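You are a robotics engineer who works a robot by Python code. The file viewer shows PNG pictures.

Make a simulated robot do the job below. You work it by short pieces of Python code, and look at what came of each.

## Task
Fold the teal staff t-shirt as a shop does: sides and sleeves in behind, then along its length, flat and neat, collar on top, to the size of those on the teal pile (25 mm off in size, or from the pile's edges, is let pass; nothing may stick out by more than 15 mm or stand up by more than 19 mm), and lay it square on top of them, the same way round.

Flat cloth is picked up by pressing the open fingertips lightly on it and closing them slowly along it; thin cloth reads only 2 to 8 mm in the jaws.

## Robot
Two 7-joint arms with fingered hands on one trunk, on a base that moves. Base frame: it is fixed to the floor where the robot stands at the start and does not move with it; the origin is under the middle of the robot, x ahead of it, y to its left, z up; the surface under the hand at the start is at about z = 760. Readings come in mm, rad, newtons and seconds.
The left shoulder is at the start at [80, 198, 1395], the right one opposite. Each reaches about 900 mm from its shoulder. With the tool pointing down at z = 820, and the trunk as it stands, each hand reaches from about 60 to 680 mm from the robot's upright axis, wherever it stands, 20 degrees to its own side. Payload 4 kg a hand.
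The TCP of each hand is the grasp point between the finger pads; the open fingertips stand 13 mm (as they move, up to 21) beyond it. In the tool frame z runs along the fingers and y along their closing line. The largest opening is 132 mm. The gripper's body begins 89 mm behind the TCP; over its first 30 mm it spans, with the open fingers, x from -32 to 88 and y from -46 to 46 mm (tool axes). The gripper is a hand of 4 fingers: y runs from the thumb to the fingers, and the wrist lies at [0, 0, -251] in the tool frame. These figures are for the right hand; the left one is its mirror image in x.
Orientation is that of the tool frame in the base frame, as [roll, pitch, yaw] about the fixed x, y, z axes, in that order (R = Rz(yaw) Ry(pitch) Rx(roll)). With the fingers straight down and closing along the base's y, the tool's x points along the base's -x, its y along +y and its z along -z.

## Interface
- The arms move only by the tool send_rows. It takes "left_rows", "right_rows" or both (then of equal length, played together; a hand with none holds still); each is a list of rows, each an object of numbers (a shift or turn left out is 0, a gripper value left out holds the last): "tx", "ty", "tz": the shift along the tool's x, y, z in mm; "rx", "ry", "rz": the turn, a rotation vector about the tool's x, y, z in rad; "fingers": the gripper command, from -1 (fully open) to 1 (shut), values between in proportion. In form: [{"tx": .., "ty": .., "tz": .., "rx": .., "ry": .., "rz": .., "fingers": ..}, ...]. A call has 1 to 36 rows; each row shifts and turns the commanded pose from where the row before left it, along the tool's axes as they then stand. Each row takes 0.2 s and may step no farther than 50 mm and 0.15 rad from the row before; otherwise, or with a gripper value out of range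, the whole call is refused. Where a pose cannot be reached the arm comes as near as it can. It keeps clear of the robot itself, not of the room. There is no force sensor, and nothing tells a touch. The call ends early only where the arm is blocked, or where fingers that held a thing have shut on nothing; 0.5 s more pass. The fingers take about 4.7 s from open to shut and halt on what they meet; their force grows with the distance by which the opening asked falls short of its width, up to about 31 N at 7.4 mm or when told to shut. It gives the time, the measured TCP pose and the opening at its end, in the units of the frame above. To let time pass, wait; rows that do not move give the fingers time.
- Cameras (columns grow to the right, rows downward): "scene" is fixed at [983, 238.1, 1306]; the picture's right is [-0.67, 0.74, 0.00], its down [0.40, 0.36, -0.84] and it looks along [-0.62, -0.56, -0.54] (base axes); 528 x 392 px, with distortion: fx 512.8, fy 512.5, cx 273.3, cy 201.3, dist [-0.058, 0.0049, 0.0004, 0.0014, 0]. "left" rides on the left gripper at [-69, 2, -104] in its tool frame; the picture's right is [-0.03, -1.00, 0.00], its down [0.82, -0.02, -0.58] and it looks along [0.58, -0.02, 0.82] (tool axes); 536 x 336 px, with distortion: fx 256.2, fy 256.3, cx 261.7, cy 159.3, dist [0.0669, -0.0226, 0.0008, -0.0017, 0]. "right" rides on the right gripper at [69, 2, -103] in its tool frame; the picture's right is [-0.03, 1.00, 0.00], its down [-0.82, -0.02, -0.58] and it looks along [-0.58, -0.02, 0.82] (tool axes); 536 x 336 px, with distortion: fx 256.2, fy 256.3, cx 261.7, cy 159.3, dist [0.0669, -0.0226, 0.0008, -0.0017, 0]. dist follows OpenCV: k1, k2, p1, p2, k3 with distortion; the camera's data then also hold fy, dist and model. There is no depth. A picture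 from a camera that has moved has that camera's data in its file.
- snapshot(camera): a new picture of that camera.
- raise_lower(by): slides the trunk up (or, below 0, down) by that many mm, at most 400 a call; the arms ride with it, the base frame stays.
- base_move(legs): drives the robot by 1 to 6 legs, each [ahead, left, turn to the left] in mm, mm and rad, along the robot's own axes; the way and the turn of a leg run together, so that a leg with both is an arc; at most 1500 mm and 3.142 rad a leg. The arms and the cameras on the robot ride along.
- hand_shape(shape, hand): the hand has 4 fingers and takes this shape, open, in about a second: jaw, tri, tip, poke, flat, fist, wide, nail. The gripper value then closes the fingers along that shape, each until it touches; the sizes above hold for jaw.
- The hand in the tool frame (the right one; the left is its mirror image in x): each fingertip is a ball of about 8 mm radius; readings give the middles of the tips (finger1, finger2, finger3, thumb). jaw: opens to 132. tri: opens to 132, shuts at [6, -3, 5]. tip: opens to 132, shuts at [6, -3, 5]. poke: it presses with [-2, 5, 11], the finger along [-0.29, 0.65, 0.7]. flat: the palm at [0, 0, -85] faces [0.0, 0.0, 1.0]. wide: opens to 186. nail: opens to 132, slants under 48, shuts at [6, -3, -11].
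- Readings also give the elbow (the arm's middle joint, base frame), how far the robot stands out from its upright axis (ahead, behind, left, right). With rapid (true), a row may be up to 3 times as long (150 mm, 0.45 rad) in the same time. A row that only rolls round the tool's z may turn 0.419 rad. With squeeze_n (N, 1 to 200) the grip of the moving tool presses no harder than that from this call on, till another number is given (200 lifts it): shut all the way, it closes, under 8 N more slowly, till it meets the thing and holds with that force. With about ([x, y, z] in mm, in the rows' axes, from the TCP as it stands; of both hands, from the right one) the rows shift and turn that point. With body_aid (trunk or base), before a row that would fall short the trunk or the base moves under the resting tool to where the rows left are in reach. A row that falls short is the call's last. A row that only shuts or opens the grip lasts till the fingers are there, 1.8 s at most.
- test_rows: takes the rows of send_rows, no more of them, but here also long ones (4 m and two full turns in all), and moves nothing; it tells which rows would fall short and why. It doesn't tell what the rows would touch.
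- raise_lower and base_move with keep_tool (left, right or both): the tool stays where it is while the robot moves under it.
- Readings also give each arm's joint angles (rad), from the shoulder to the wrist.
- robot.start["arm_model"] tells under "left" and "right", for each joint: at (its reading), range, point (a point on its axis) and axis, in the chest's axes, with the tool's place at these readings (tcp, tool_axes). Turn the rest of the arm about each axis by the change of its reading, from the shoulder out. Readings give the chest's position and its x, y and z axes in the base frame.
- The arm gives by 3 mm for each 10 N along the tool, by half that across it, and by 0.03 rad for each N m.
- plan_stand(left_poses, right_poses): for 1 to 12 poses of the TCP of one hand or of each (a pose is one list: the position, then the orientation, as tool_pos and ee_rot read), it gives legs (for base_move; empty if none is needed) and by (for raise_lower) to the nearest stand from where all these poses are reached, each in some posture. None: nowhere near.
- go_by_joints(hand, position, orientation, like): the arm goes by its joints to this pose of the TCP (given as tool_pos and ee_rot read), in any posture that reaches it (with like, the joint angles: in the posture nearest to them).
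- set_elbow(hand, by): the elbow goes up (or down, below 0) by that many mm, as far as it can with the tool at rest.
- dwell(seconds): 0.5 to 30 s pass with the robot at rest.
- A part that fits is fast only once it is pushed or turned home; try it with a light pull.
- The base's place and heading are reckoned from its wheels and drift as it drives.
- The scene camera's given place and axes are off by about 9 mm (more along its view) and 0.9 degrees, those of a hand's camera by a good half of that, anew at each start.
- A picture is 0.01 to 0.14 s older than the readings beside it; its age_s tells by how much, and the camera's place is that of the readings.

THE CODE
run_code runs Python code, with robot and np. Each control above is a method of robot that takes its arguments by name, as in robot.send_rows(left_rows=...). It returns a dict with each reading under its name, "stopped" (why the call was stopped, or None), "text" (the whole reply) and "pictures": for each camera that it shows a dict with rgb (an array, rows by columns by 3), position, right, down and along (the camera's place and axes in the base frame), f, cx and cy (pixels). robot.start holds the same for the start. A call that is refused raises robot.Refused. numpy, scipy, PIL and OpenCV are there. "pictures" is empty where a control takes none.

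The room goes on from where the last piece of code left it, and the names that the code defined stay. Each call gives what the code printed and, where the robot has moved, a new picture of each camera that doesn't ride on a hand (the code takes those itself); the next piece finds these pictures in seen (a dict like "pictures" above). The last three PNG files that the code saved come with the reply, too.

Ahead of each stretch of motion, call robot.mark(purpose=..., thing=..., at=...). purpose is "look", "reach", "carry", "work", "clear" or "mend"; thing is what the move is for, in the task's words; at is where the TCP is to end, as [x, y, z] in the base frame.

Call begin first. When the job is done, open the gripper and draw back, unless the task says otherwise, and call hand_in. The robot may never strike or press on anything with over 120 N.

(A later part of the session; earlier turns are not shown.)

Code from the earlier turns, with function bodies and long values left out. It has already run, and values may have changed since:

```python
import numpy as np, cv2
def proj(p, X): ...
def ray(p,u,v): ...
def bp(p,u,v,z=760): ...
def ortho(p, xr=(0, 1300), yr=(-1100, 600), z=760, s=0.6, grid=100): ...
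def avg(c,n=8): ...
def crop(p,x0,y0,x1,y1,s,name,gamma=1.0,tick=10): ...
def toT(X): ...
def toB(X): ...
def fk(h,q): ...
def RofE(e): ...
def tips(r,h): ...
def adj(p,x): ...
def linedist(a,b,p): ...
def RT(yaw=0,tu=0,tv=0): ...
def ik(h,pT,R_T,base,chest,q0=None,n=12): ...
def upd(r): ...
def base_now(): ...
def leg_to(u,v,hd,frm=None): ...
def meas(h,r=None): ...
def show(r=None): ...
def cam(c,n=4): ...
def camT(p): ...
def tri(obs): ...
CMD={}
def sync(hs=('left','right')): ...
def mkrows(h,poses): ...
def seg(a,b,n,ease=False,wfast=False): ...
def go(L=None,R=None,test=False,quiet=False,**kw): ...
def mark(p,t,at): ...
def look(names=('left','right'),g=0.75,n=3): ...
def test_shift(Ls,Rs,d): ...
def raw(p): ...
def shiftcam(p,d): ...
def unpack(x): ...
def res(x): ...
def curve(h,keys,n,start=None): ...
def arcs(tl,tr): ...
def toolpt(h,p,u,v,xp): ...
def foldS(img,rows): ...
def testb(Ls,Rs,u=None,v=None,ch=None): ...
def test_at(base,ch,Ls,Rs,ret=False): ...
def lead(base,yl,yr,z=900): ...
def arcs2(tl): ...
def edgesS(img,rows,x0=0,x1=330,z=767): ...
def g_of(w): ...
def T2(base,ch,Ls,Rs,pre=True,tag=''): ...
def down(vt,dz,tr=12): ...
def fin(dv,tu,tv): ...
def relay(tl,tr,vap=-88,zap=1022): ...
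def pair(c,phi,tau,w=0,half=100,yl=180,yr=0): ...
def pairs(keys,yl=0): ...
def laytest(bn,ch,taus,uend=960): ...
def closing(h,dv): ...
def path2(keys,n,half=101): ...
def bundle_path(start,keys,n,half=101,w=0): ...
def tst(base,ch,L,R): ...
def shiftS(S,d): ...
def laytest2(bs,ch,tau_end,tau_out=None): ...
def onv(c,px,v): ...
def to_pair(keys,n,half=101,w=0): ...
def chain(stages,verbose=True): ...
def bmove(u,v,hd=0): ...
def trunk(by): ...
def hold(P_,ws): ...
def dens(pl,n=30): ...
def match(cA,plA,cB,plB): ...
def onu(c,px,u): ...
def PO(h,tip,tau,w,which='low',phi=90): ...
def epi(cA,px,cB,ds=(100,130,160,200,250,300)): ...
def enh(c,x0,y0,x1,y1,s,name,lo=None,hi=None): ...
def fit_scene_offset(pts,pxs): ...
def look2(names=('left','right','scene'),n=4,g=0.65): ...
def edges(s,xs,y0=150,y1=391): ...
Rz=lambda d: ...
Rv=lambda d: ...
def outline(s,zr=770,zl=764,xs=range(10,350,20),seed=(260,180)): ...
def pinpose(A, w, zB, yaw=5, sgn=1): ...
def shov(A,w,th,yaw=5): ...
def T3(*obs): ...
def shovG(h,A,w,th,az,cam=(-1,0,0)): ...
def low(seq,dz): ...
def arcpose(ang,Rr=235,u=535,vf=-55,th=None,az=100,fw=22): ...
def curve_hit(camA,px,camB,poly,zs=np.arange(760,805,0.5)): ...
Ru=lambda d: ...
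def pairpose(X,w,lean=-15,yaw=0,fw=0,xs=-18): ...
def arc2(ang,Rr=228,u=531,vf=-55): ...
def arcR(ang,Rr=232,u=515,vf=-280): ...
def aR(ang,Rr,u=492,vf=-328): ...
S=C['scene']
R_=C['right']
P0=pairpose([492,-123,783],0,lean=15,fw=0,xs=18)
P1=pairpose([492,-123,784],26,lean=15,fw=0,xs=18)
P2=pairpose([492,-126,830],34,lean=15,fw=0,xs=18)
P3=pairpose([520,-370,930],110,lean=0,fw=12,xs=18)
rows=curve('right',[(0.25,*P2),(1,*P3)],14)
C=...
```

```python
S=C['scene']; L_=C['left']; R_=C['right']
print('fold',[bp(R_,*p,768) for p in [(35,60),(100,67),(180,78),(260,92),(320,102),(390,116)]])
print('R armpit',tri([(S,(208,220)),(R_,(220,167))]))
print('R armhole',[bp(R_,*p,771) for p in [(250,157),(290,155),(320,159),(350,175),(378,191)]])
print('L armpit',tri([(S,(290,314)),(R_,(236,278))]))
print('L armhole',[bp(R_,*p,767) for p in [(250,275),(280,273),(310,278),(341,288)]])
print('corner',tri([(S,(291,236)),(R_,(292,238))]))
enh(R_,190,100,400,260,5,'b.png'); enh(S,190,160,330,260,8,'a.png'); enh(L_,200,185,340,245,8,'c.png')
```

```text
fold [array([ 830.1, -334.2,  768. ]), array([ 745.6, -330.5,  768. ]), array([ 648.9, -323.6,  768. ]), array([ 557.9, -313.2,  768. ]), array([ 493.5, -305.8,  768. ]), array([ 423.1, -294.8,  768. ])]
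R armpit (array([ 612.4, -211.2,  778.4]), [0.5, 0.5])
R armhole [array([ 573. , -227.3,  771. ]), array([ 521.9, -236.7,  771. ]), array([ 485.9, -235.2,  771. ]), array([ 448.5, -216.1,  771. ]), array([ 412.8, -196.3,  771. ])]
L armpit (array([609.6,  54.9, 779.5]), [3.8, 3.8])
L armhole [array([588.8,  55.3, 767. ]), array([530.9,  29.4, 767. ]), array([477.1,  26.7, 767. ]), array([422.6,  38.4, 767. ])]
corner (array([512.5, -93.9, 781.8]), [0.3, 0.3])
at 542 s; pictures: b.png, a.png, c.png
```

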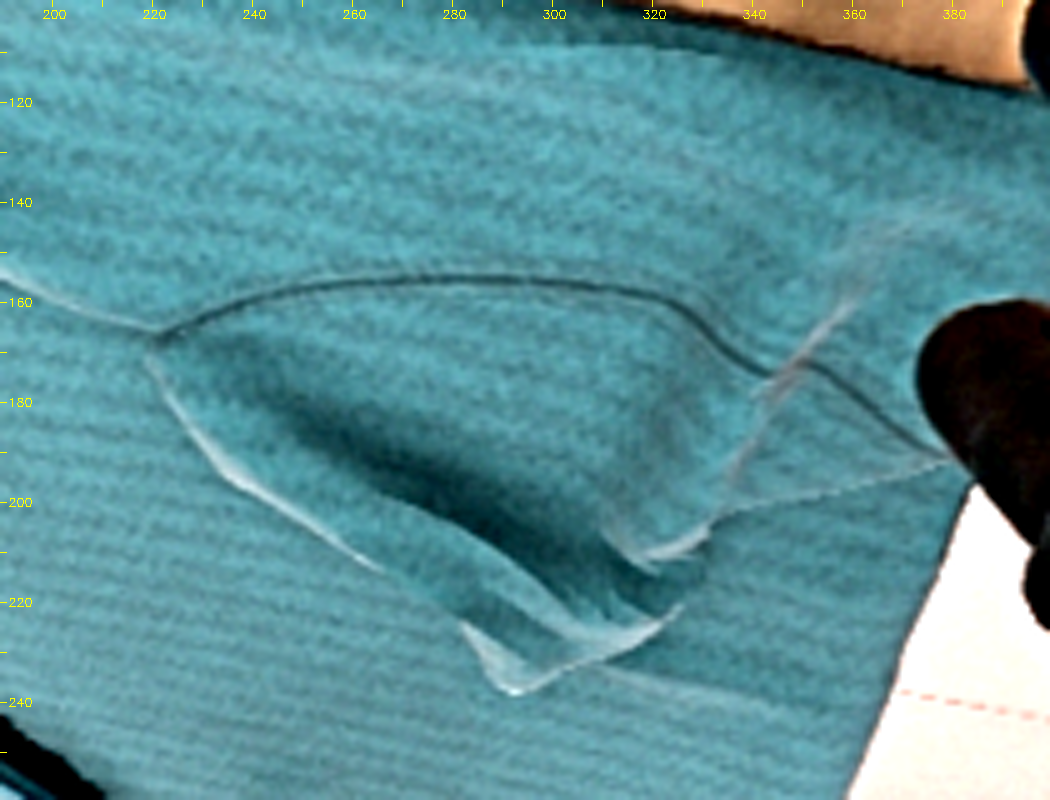

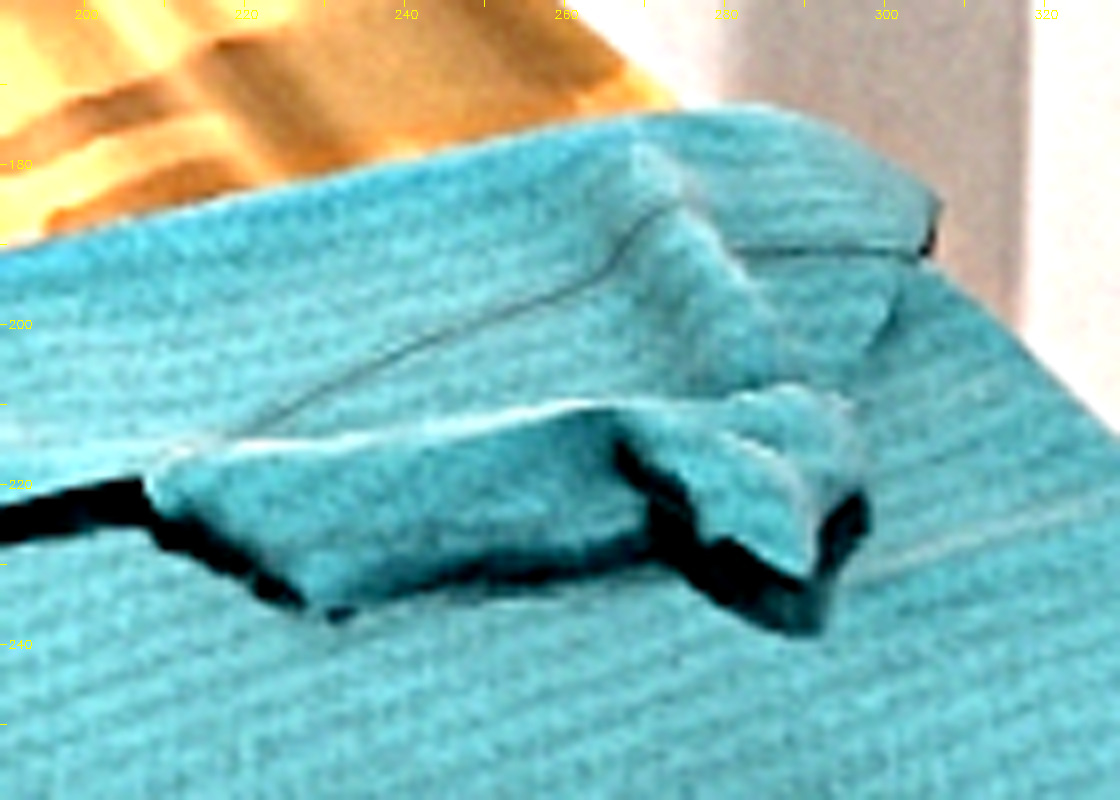

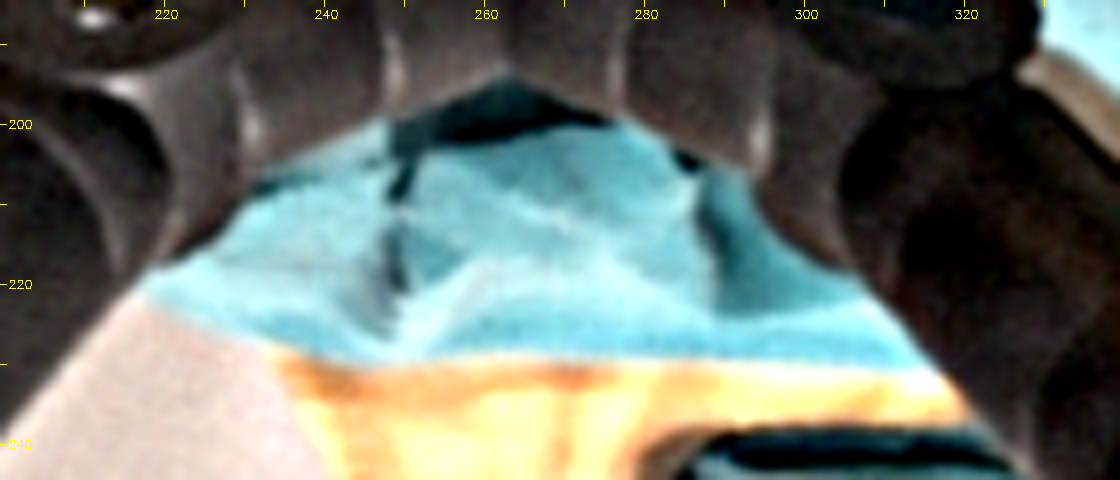

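```python
Pa=pairpose([503,-130,850],72,lean=15,fw=3,xs=18)
Pb=pairpose([503,-119,800],68,lean=15,fw=0,xs=18)
rows=curve('right',[(0.72,*Pa),(1,*Pb)],13)
if 'every row' in go(None,rows,test=True)['text']:
    mark('mend','right sleeve corner of the teal t-shirt',Pb[0])
    go(None,rows); C=look2(('right','scene'))
    R_=C['right']; S=C['scene']; enh(S,220,150,340,260,8,'a.png')
```

```text
every row is in reach
right fingertips at the last pose, as now bent (base frame): [[385.0, -244.0, 799.0], [396.0, -211.0, 807.0], [516.0, -249.0, 808.0], [506.0, -282.0, 799.0]]
t 544.6 stopped None base [  75.5 -187.1   -0.1] chest 1306.3
  left [502.3 126.7 830.8] z [ -3. -46. -89.] y [-100.    7.    0.] w 10.9 tips [[-17.4, 6.2, 2.4], [18.3, 3.5, 1.2], [17.9, -4.8, 1.3], [-18.5, -9.2, 3.0]] q [0.586, -0.183, 1.021, 0.848, 2.508, 2.574, -1.595]
  right [ 503.4 -102.6  807.9] z [ -0.  26. -97.] y [-100.    0.    0.] w 68.0 tips [[18.0, 42.0, 5.4], [-18.0, 42.8, 4.9], [-18.2, -41.8, 5.7], [17.8, -42.0, 5.5]] q [-0.562, -0.04, 0.552, 1.314, 2.665, 2.07, -0.096]
   err left [ 0.3  0.2 -0.1] [ 0.3  0.1 -0. ]
   err right [ 0.4  0.3 -1.6] [ 0.   0.2 -0.1]
at 545 s; pictures: scene, right.png, scene.png, a.png
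```

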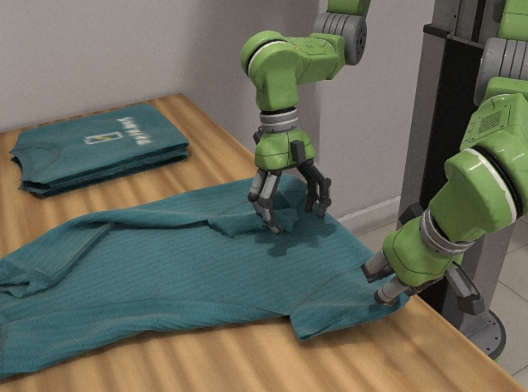

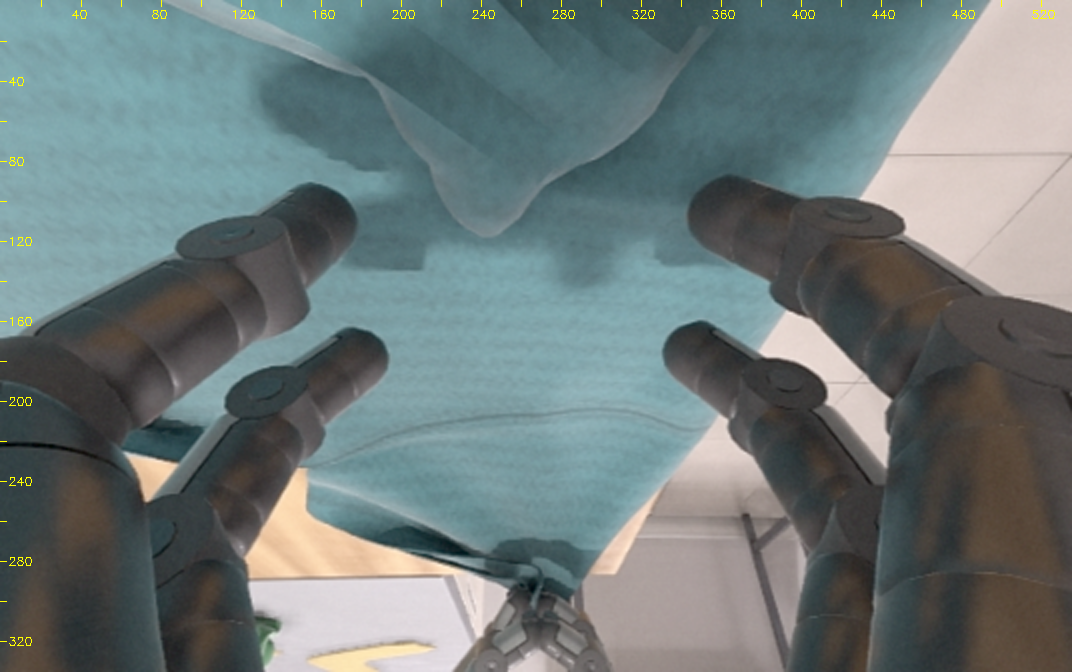

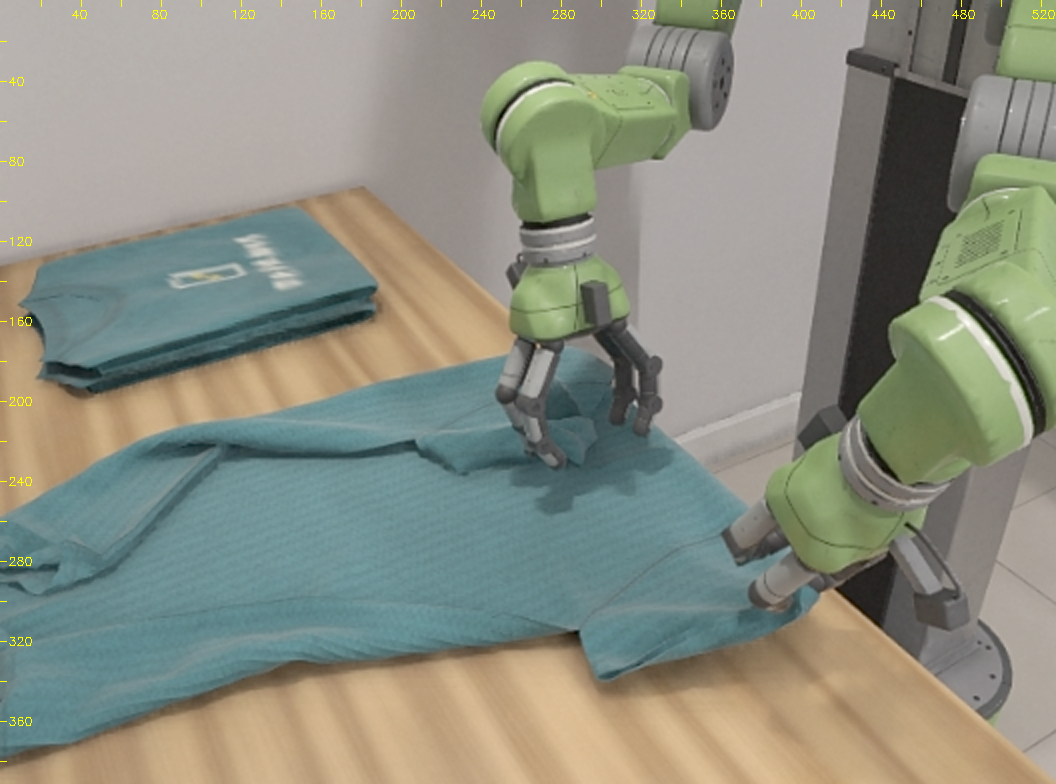

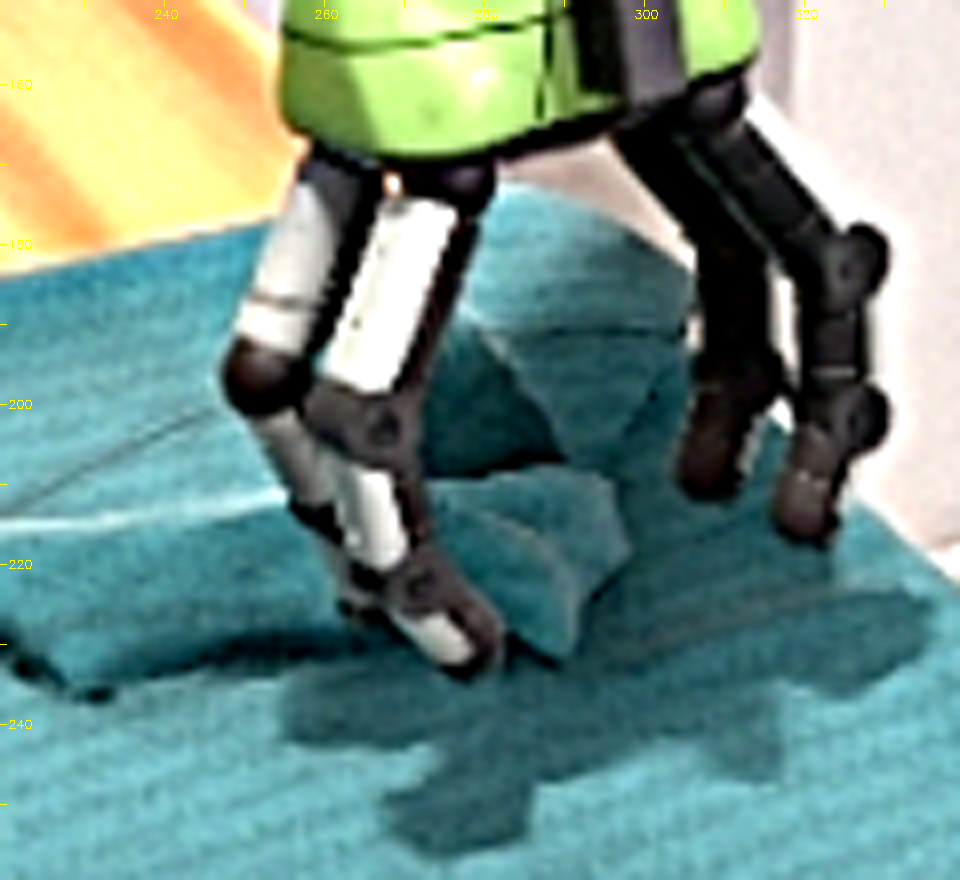

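```python
print(tri([(S,(290,232)),(R_,(243,117))]))
print(tri([(S,(298,219)),(R_,(303,75))]))
for z in (775,783): print(z,[bp(R_,*p,z) for p in [(243,117),(215,80),(185,38),(272,90),(320,58),(350,15)]])
print('L armhole',[bp(R_,*p,767) for p in [(160,231),(210,211),(260,207),(300,204),(350,214)]])
```

```text
(array([ 512.3, -100.6,  785.1]), [1.4, 1.4])
(array([ 482.7, -124.3,  786. ]), [2.4, 2.4])
775 [array([514.6, -92.6, 775. ]), array([ 526.5, -116.8,  775. ]), array([ 535.8, -137.4,  775. ]), array([ 498.2, -110.3,  775. ]), array([ 476.2, -126.9,  775. ]), array([ 467.1, -144.7,  775. ])]
783 [array([513.7, -99.6, 783. ]), array([ 524.7, -122. ,  783. ]), array([ 533.4, -141.1,  783. ]), array([ 498.5, -116. ,  783. ]), array([ 478.1, -131.5,  783. ]), array([ 469.6, -148. ,  783. ])]
L armhole [array([617.8,  74.3, 767. ]), array([556.6,  32.4, 767. ]), array([508.2,  26.5, 767. ]), array([470.8,  22. , 767. ]), array([420. ,  42.7, 767. ])]
at 545 s; pictures: none, as the robot has not moved
```

```python
Pc=pairpose([505,-121,779],62,lean=15,fw=0,xs=18)
Pd=pairpose([505,-121,778],0,lean=15,fw=0,xs=18)
rows=seg(CMD['right'],Pc,3)+seg(Pc,Pd,11)+[Pd]*2
mark('mend','right sleeve corner of the teal t-shirt',Pd[0])
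go(None,rows); C=look2(('right','scene'))
```

```text
t 549.6 stopped None base [  75.5 -187.1   -0.1] chest 1306.3
  left [502.2 126.7 830.8] z [ -3. -46. -88.] y [-100.    7.    0.] w 10.9 tips [[-17.4, 6.2, 2.4], [18.3, 3.5, 1.2], [17.9, -4.8, 1.3], [-18.5, -9.2, 3.0]] q [0.586, -0.183, 1.019, 0.848, 2.508, 2.574, -1.595]
  right [ 505.1 -104.2  786.3] z [ -0.  26. -97.] y [-100.    0.    0.] w 11.6 tips [[17.0, 5.2, -0.1], [-17.9, 3.2, 0.8], [-18.4, -4.2, 0.6], [18.7, -9.6, 3.1]] q [-0.557, -0.024, 0.503, 1.288, 2.71, 1.986, -0.068]
   err left [ 0.2  0.2 -0.1] [ 0.2  0.1 -0. ]
   err right [ 0.1  0.7 -1.2] [ 0.1  0.1 -0.1]
at 550 s; pictures: scene, right.png, scene.png
```

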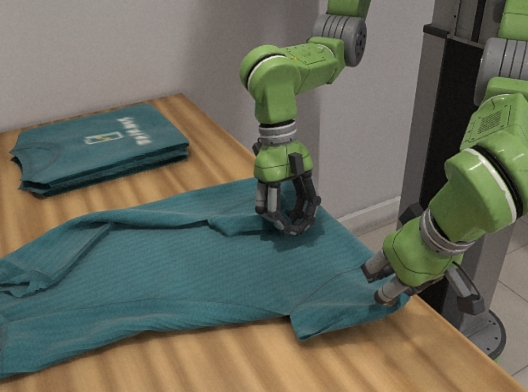

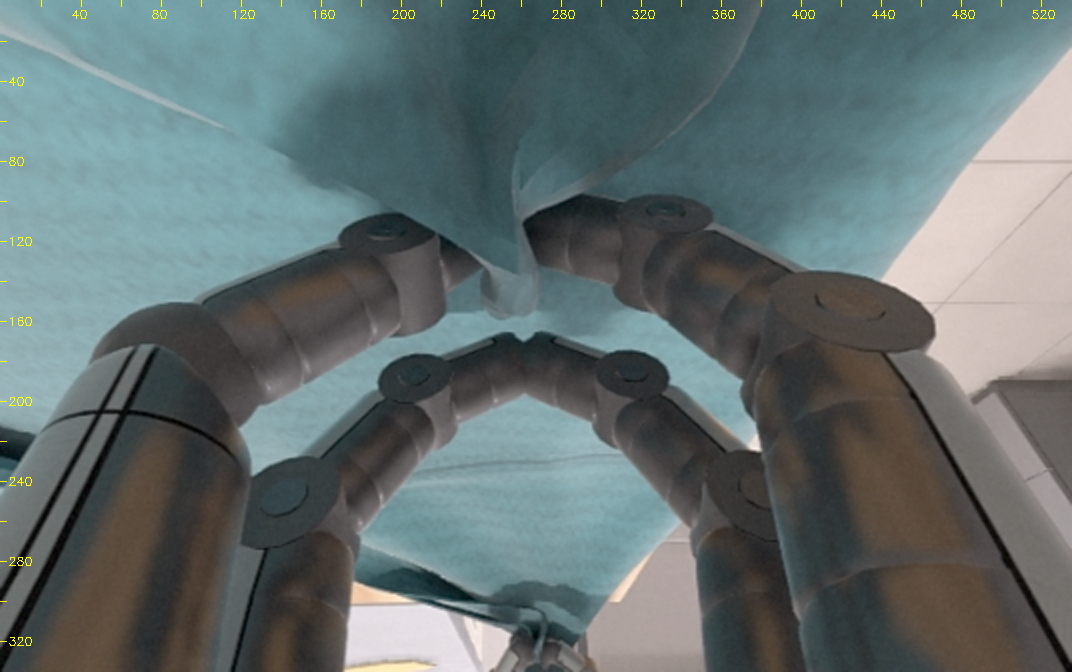

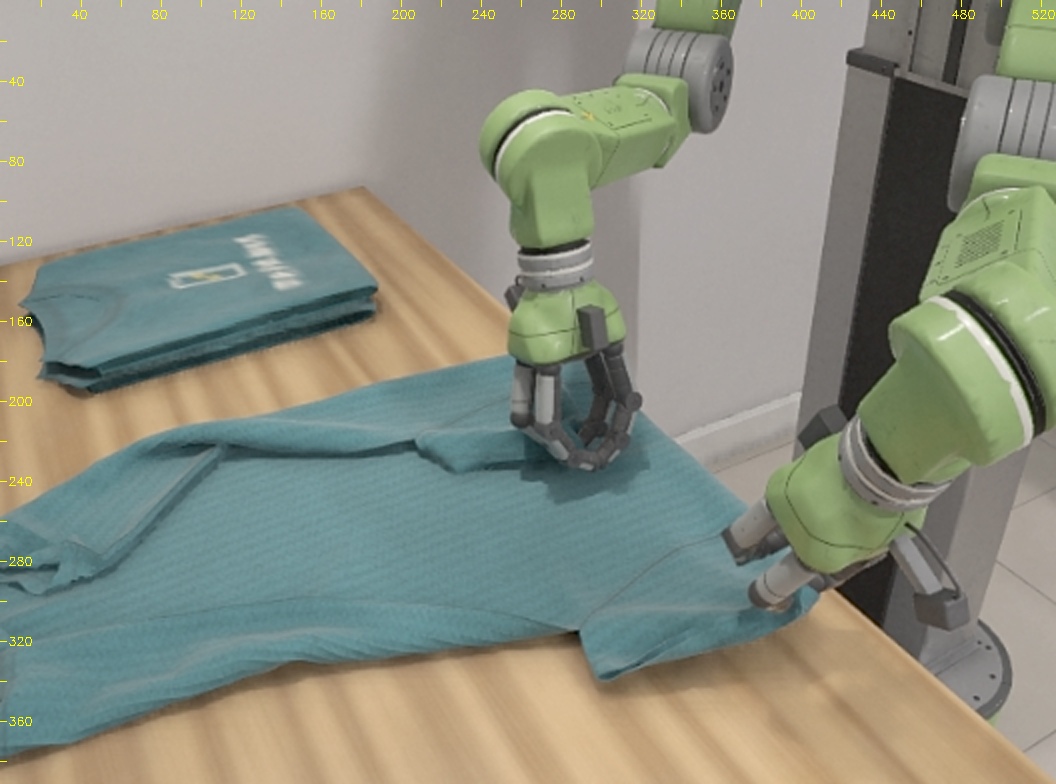

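```python
angs=np.linspace(8,100,17)
Rr=[aR(a,np.interp(a,[3.5,30,90,100],[201,190,184,184]),u=np.interp(a,[3.5,100],[505,480]),vf=-322) for a in angs]
if 'every row' in go(None,Rr,test=True)['text']:
    mark('mend','right side and sleeve of the teal t-shirt',Rr[-1][0])
    go(None,Rr); C=look2(('left','right','scene'))
```

```text
every row is in reach
right fingertips at the last pose, as now bent (base frame): [[346.0, -480.0, 947.0], [354.0, -448.0, 962.0], [362.0, -450.0, 964.0], [362.0, -484.0, 950.0]]
t 553.4 stopped None base [  75.5 -187.1   -0.1] chest 1306.3
  left [502.2 126.1 831. ] z [ -3. -46. -89.] y [-100.    7.    0.] w 10.9 tips [[-17.4, 6.2, 2.4], [18.3, 3.5, 1.2], [17.9, -4.8, 1.3], [-18.5, -9.2, 3.0]] q [0.586, -0.182, 1.018, 0.846, 2.508, 2.574, -1.595]
  right [ 476.8 -339.8  957. ] z [ 25.  41. -88.] y [-96.   0. -28.] w 11.6 tips [[17.0, 5.2, -0.1], [-17.9, 3.2, 0.8], [-18.4, -4.2, 0.6], [18.7, -9.6, 3.1]] q [0.208, -0.656, 1.04, 1.805, 2.62, 2.557, -1.045]
   err left [ 0.2 -0.4  0.1] [ 0.3  0.1 -0.1]
   err right [ 0.1 -0.3 -1.6] [0.3 0.  0.1]
at 554 s; pictures: scene, left.png, right.png, scene.png
```

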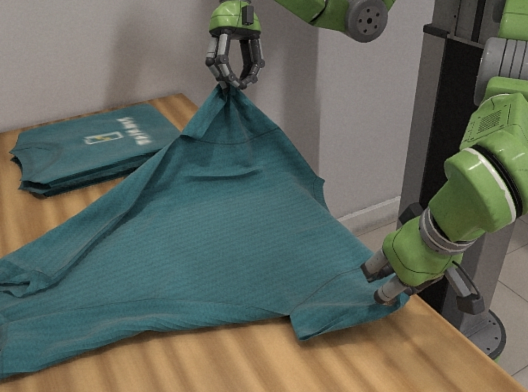

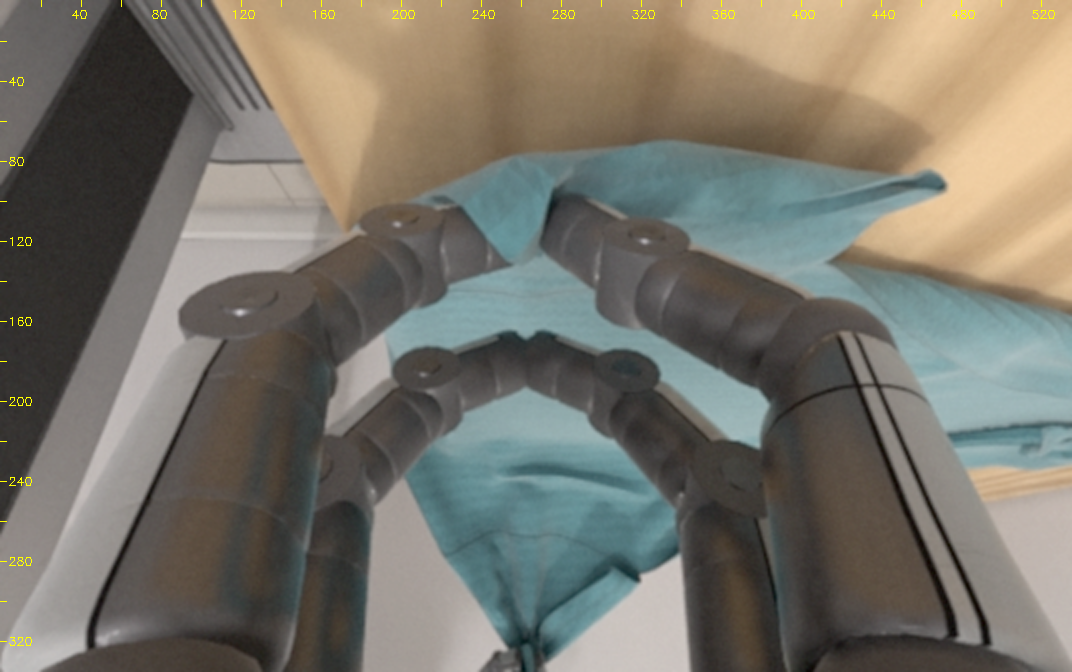

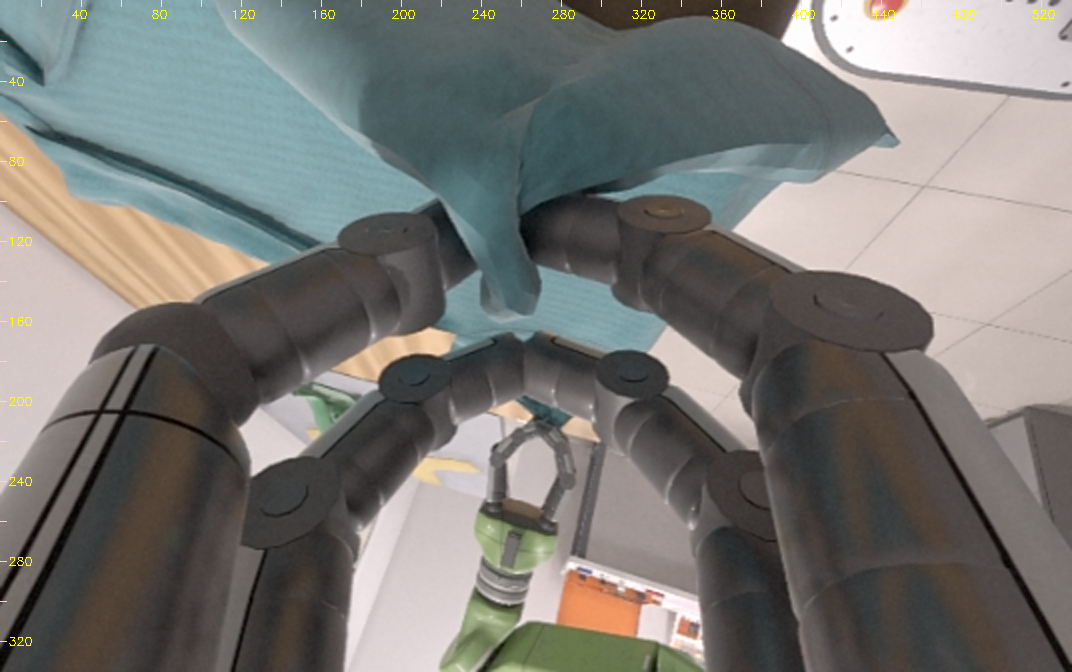

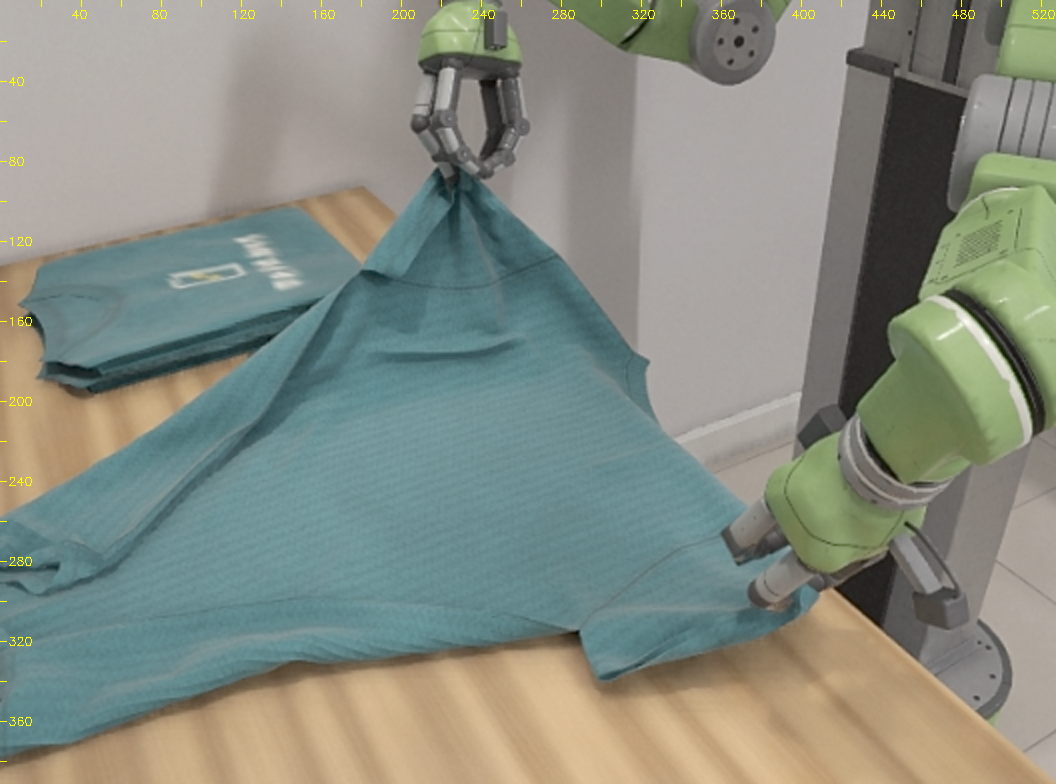

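```python
S=C['scene']; L_=C['left']; R_=C['right']
print('shoulder',tri([(S,(277,127)),(L_,(220,276))]),tri([(S,(277,127)),(R_,(448,71))]))
print('neck',tri([(S,(323,179)),(R_,(408,90))]),tri([(S,(323,179)),(R_,(448,71))]))
print('armpit',tri([(S,(178,135)),(L_,(319,289))]))
enh(S,160,80,360,240,6,'a.png'); enh(R_,280,0,480,160,6,'b.png'); enh(L_,180,190,360,336,6,'c.png')
```

```text
shoulder (array([ 396.2, -334.7,  859.3]), [4.1, 4.1]) (array([ 394.4, -329. ,  864.1]), [9.2, 9.2])
neck (array([ 361.4, -226.6,  776.1]), [4.1, 4.1]) (array([ 338.5, -249.4,  761.7]), [2.3, 2.3])
armpit (array([ 595.5, -364.6,  879. ]), [4.0, 4.0])
at 554 s; pictures: a.png, b.png, c.png
```

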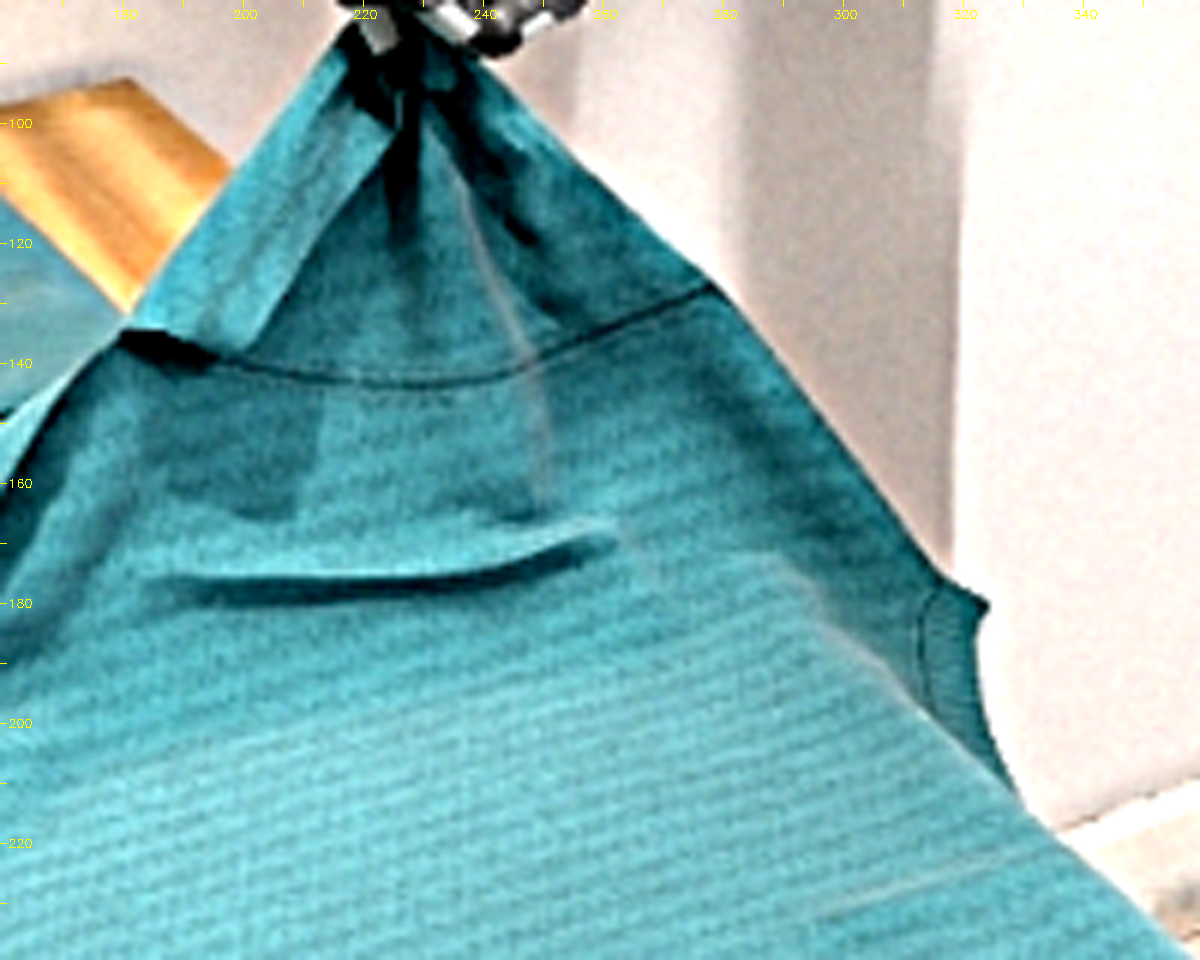

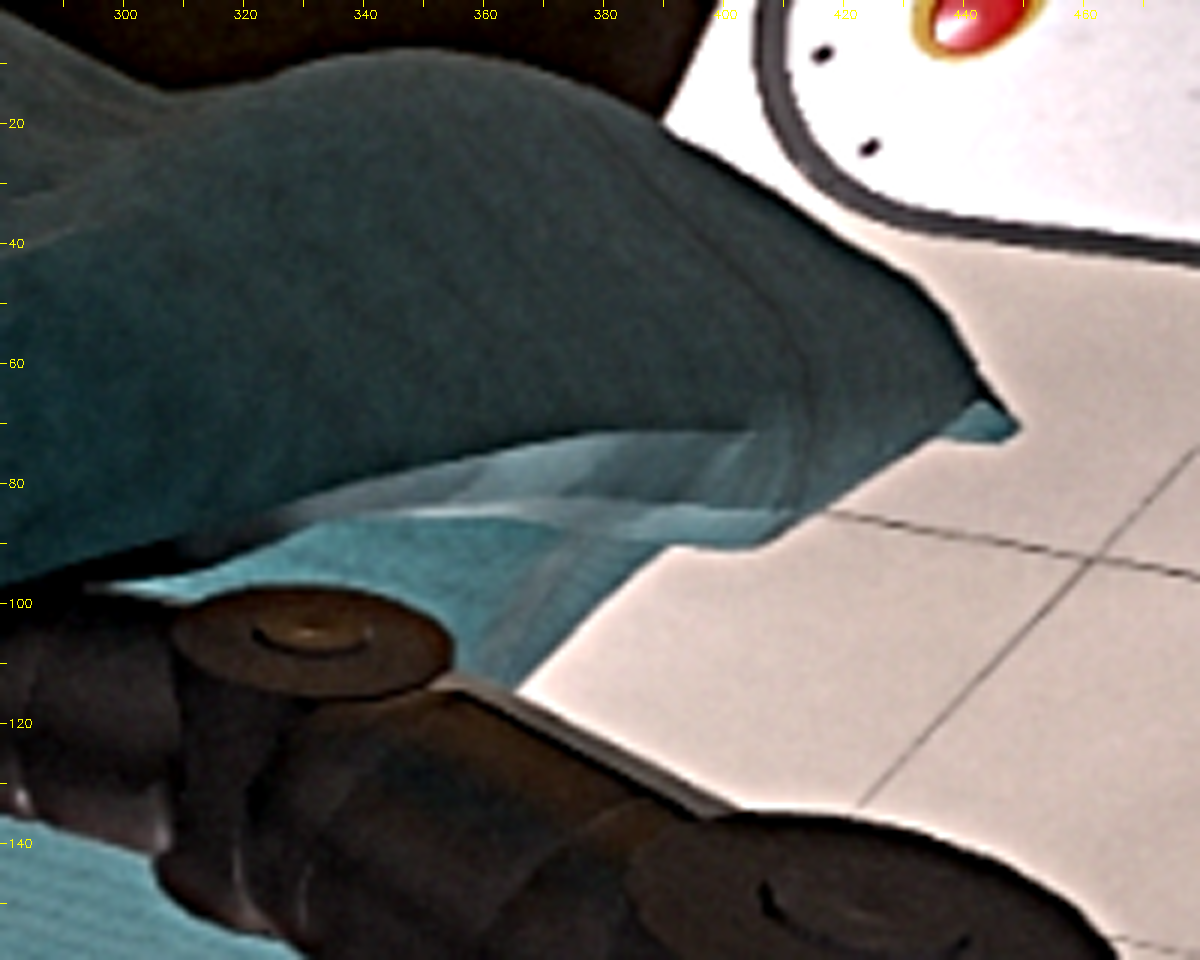

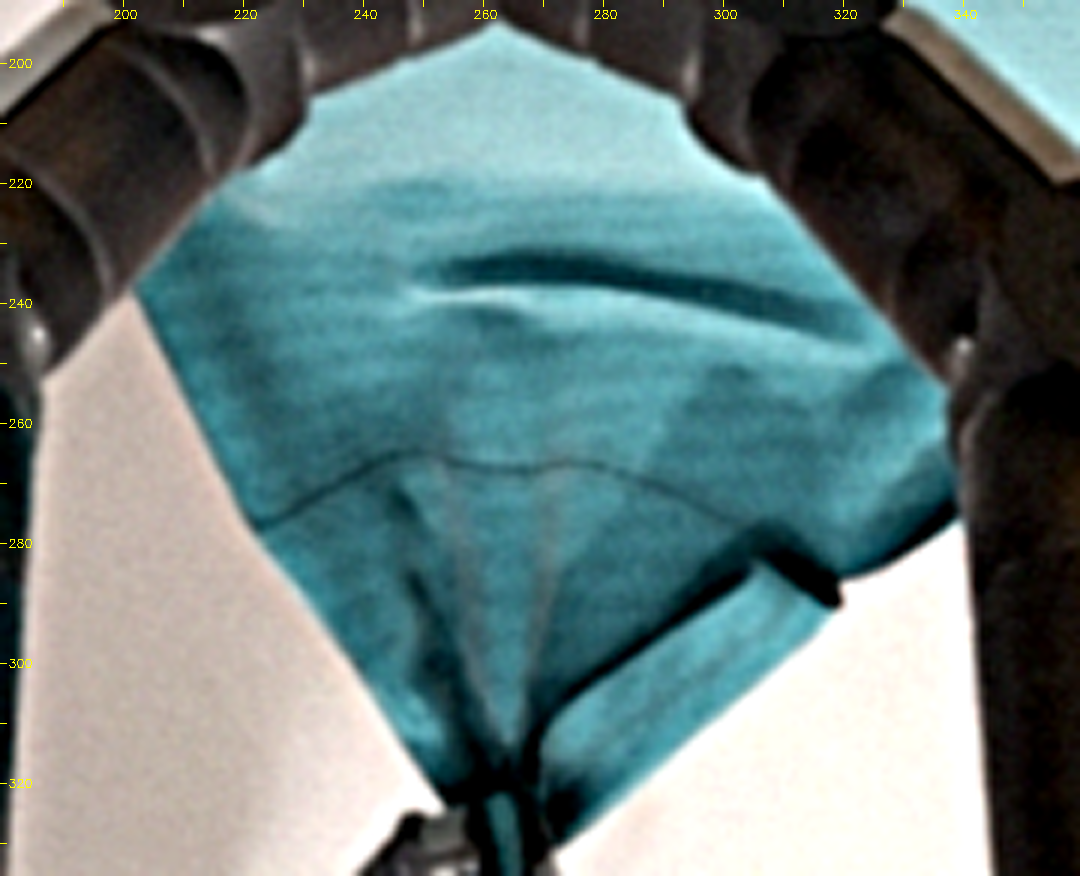

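```python
angs=np.linspace(95,7,19)
Rr=[aR(a,np.interp(a,[7,40,90,100],[179,182,184,184]),u=np.interp(a,[7,100],[478,480]),vf=-322) for a in angs]
if 'every row' in go(None,Rr,test=True)['text']:
    mark('mend','right side and sleeve of the teal t-shirt',Rr[-1][0])
    go(None,Rr); C=look2(('right','scene'))
    S=C['scene']; enh(S,160,130,360,270,6,'a.png')
    for p in [(140,203),(200,187),(245,177)]: print(p,bp(S,*p,775))
```

```text
every row is in reach
right fingertips at the last pose, as now bent (base frame): [[408.0, -278.0, 790.0], [420.0, -246.0, 800.0], [429.0, -249.0, 800.0], [423.0, -283.0, 789.0]]
t 558.1 stopped None base [  75.5 -187.1   -0.1] chest 1306.3
  left [502.4 126.6 830.8] z [ -3. -46. -89.] y [-100.    7.    0.] w 10.9 tips [[-17.4, 6.2, 2.4], [18.3, 3.5, 1.2], [17.9, -4.8, 1.3], [-18.5, -9.2, 3.0]] q [0.586, -0.183, 1.019, 0.848, 2.508, 2.574, -1.595]
  right [ 478.6 -126.9  795.9] z [  2.  27. -96.] y [-100.   -0.   -2.] w 11.6 tips [[17.0, 5.2, -0.1], [-17.9, 3.2, 0.8], [-18.4, -4.2, 0.6], [18.7, -9.6, 3.1]] q [-0.548, -0.164, 0.532, 1.456, 2.677, 2.039, -0.101]
   err left [ 0.3  0.1 -0.1] [ 0.3  0.1 -0.1]
   err right [ 0.8  1.4 -1.5] [0.1 0.2 0. ]
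(140, 203) [ 698.2 -330.6  775. ]
(200, 187) [ 578.6 -326.3  775. ]
(245, 177) [ 485.3 -315.9  775. ]
at 558 s; pictures: scene, right.png, scene.png, a.png
```

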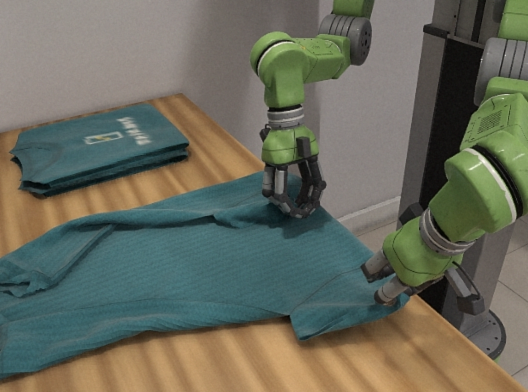

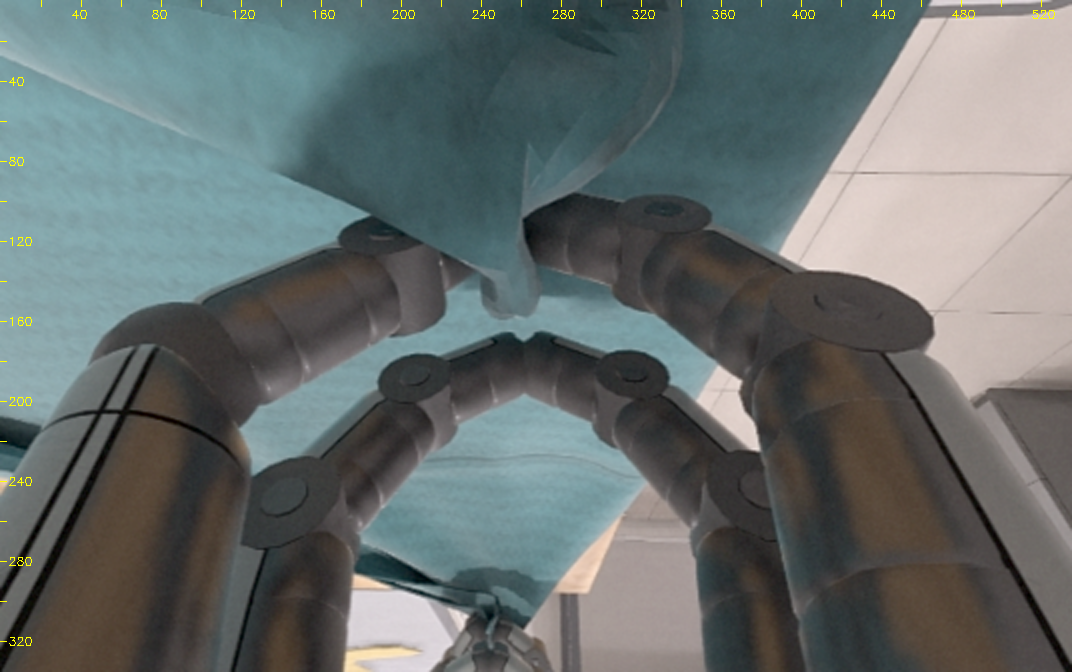

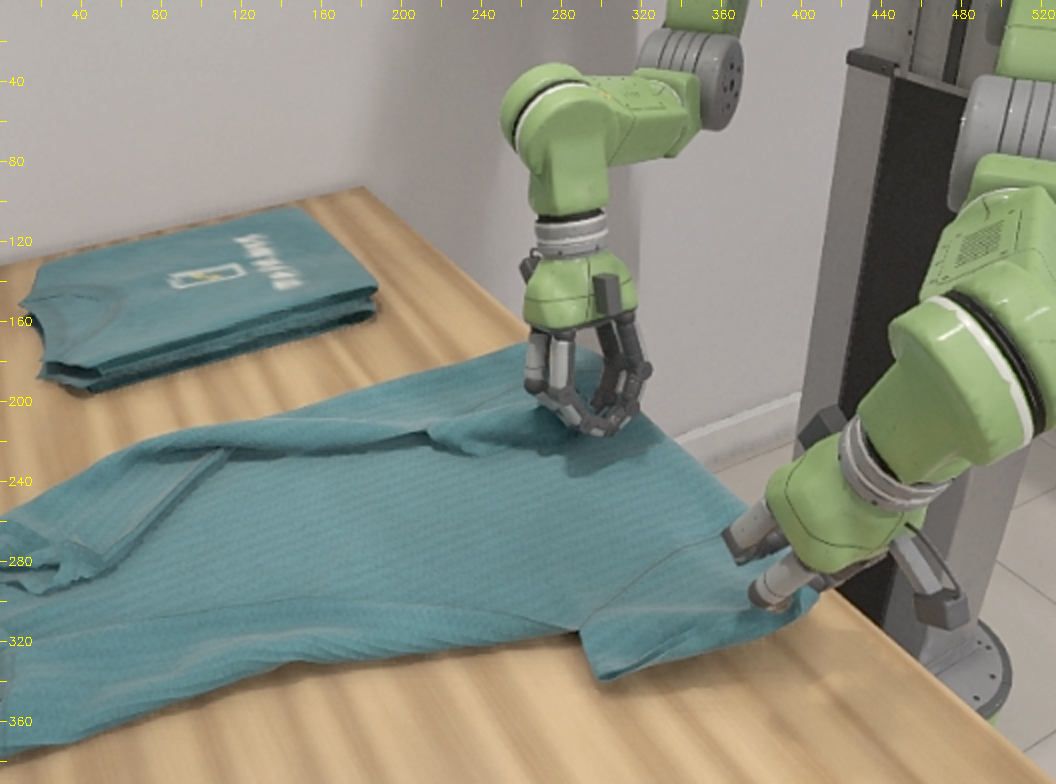

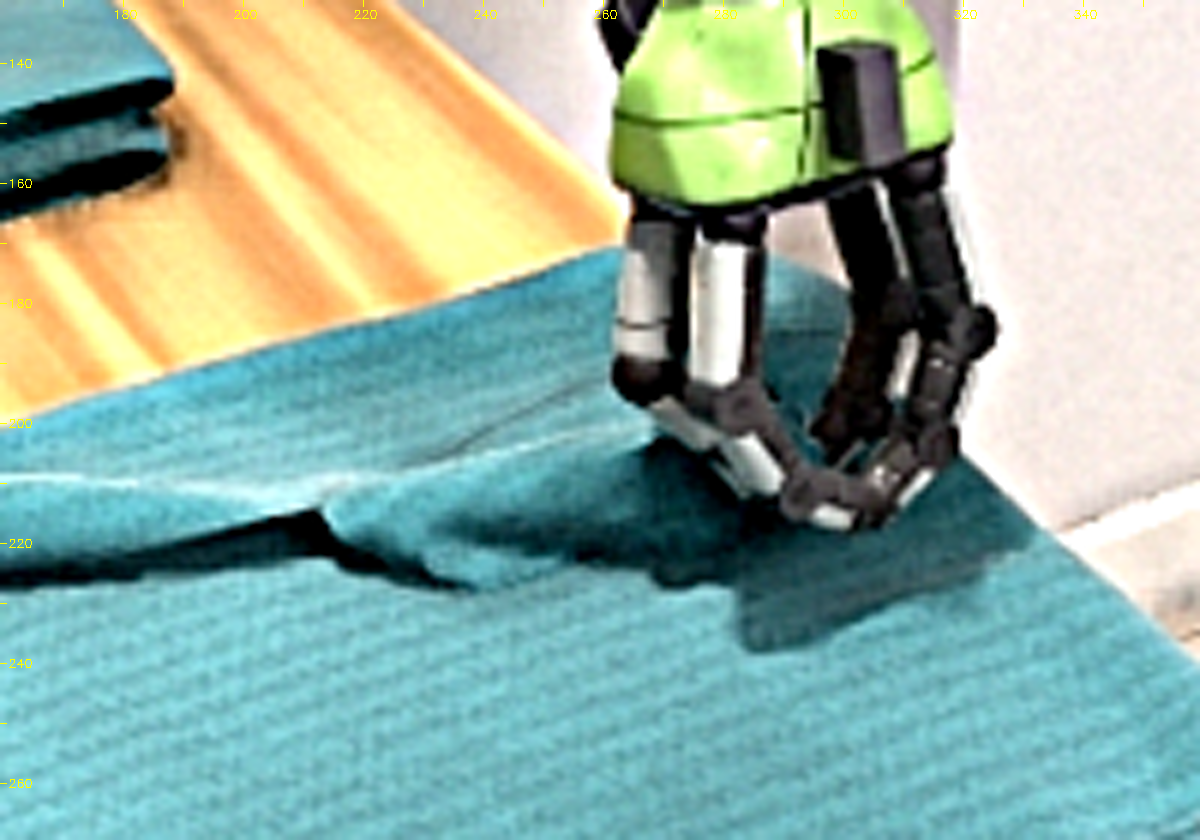

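```python
P0=pairpose([478,-143,781],0,lean=15,fw=0,xs=18)
P1=pairpose([478,-143,783],28,lean=15,fw=0,xs=18)
rows=seg(CMD['right'],P0,2)+seg(P0,P1,4)+[P1]*2
mark('work','right sleeve of the teal t-shirt',P0[0])
go(None,rows,quiet=True)
P2=pairpose([478,-140,830],40,lean=15,fw=0,xs=18)
P3=pairpose([500,-380,930],110,lean=0,fw=12,xs=18)
rows=curve('right',[(0.28,*P2),(1,*P3)],14)
if 'every row' in go(None,rows,test=True)['text']:
    mark('clear','right sleeve of the teal t-shirt',P3[0])
    go(None,rows); C=look2(('right','scene','left'))
    S=C['scene']; R_=C['right']; L_=C['left']; enh(S,190,160,330,260,8,'a.png');enh(R_,0,0,536,336,2,'b.png'); enh(L_,200,185,340,245,8,'c.png')
```

```text
every row is in reach
right fingertips at the last pose, as now bent (base frame): [[344.0, -505.0, 923.0], [355.0, -471.0, 924.0], [396.0, -483.0, 933.0], [385.0, -518.0, 932.0]]
t 563.8 stopped None base [  75.5 -187.1   -0.1] chest 1310.3
  left [502.4 126.3 830.9] z [ -3. -46. -89.] y [-100.    7.    0.] w 10.9 tips [[-17.4, 6.2, 2.4], [18.3, 3.5, 1.2], [17.9, -4.8, 1.3], [-18.5, -9.2, 3.0]] q [0.586, -0.175, 1.002, 0.85, 2.519, 2.559, -1.585]
  right [ 499.4 -362.3  932.8] z [ 20.   0. -98.] y [-98.   0. -20.] w 108.1 tips [[18.3, 62.6, 6.2], [-18.1, 61.7, 6.1], [-17.3, -63.0, 5.4], [18.1, -63.0, 5.3]] q [-0.086, -0.618, 1.133, 1.627, 2.133, 2.512, -0.916]
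   err left [ 0.3 -0.2  0. ] [ 0.3  0.1 -0.1]
   err right [ 0.5 -0.3 -2.1] [ 0.1  0.2 -0. ]
at 564 s; pictures: scene, a.png, b.png, c.png
```

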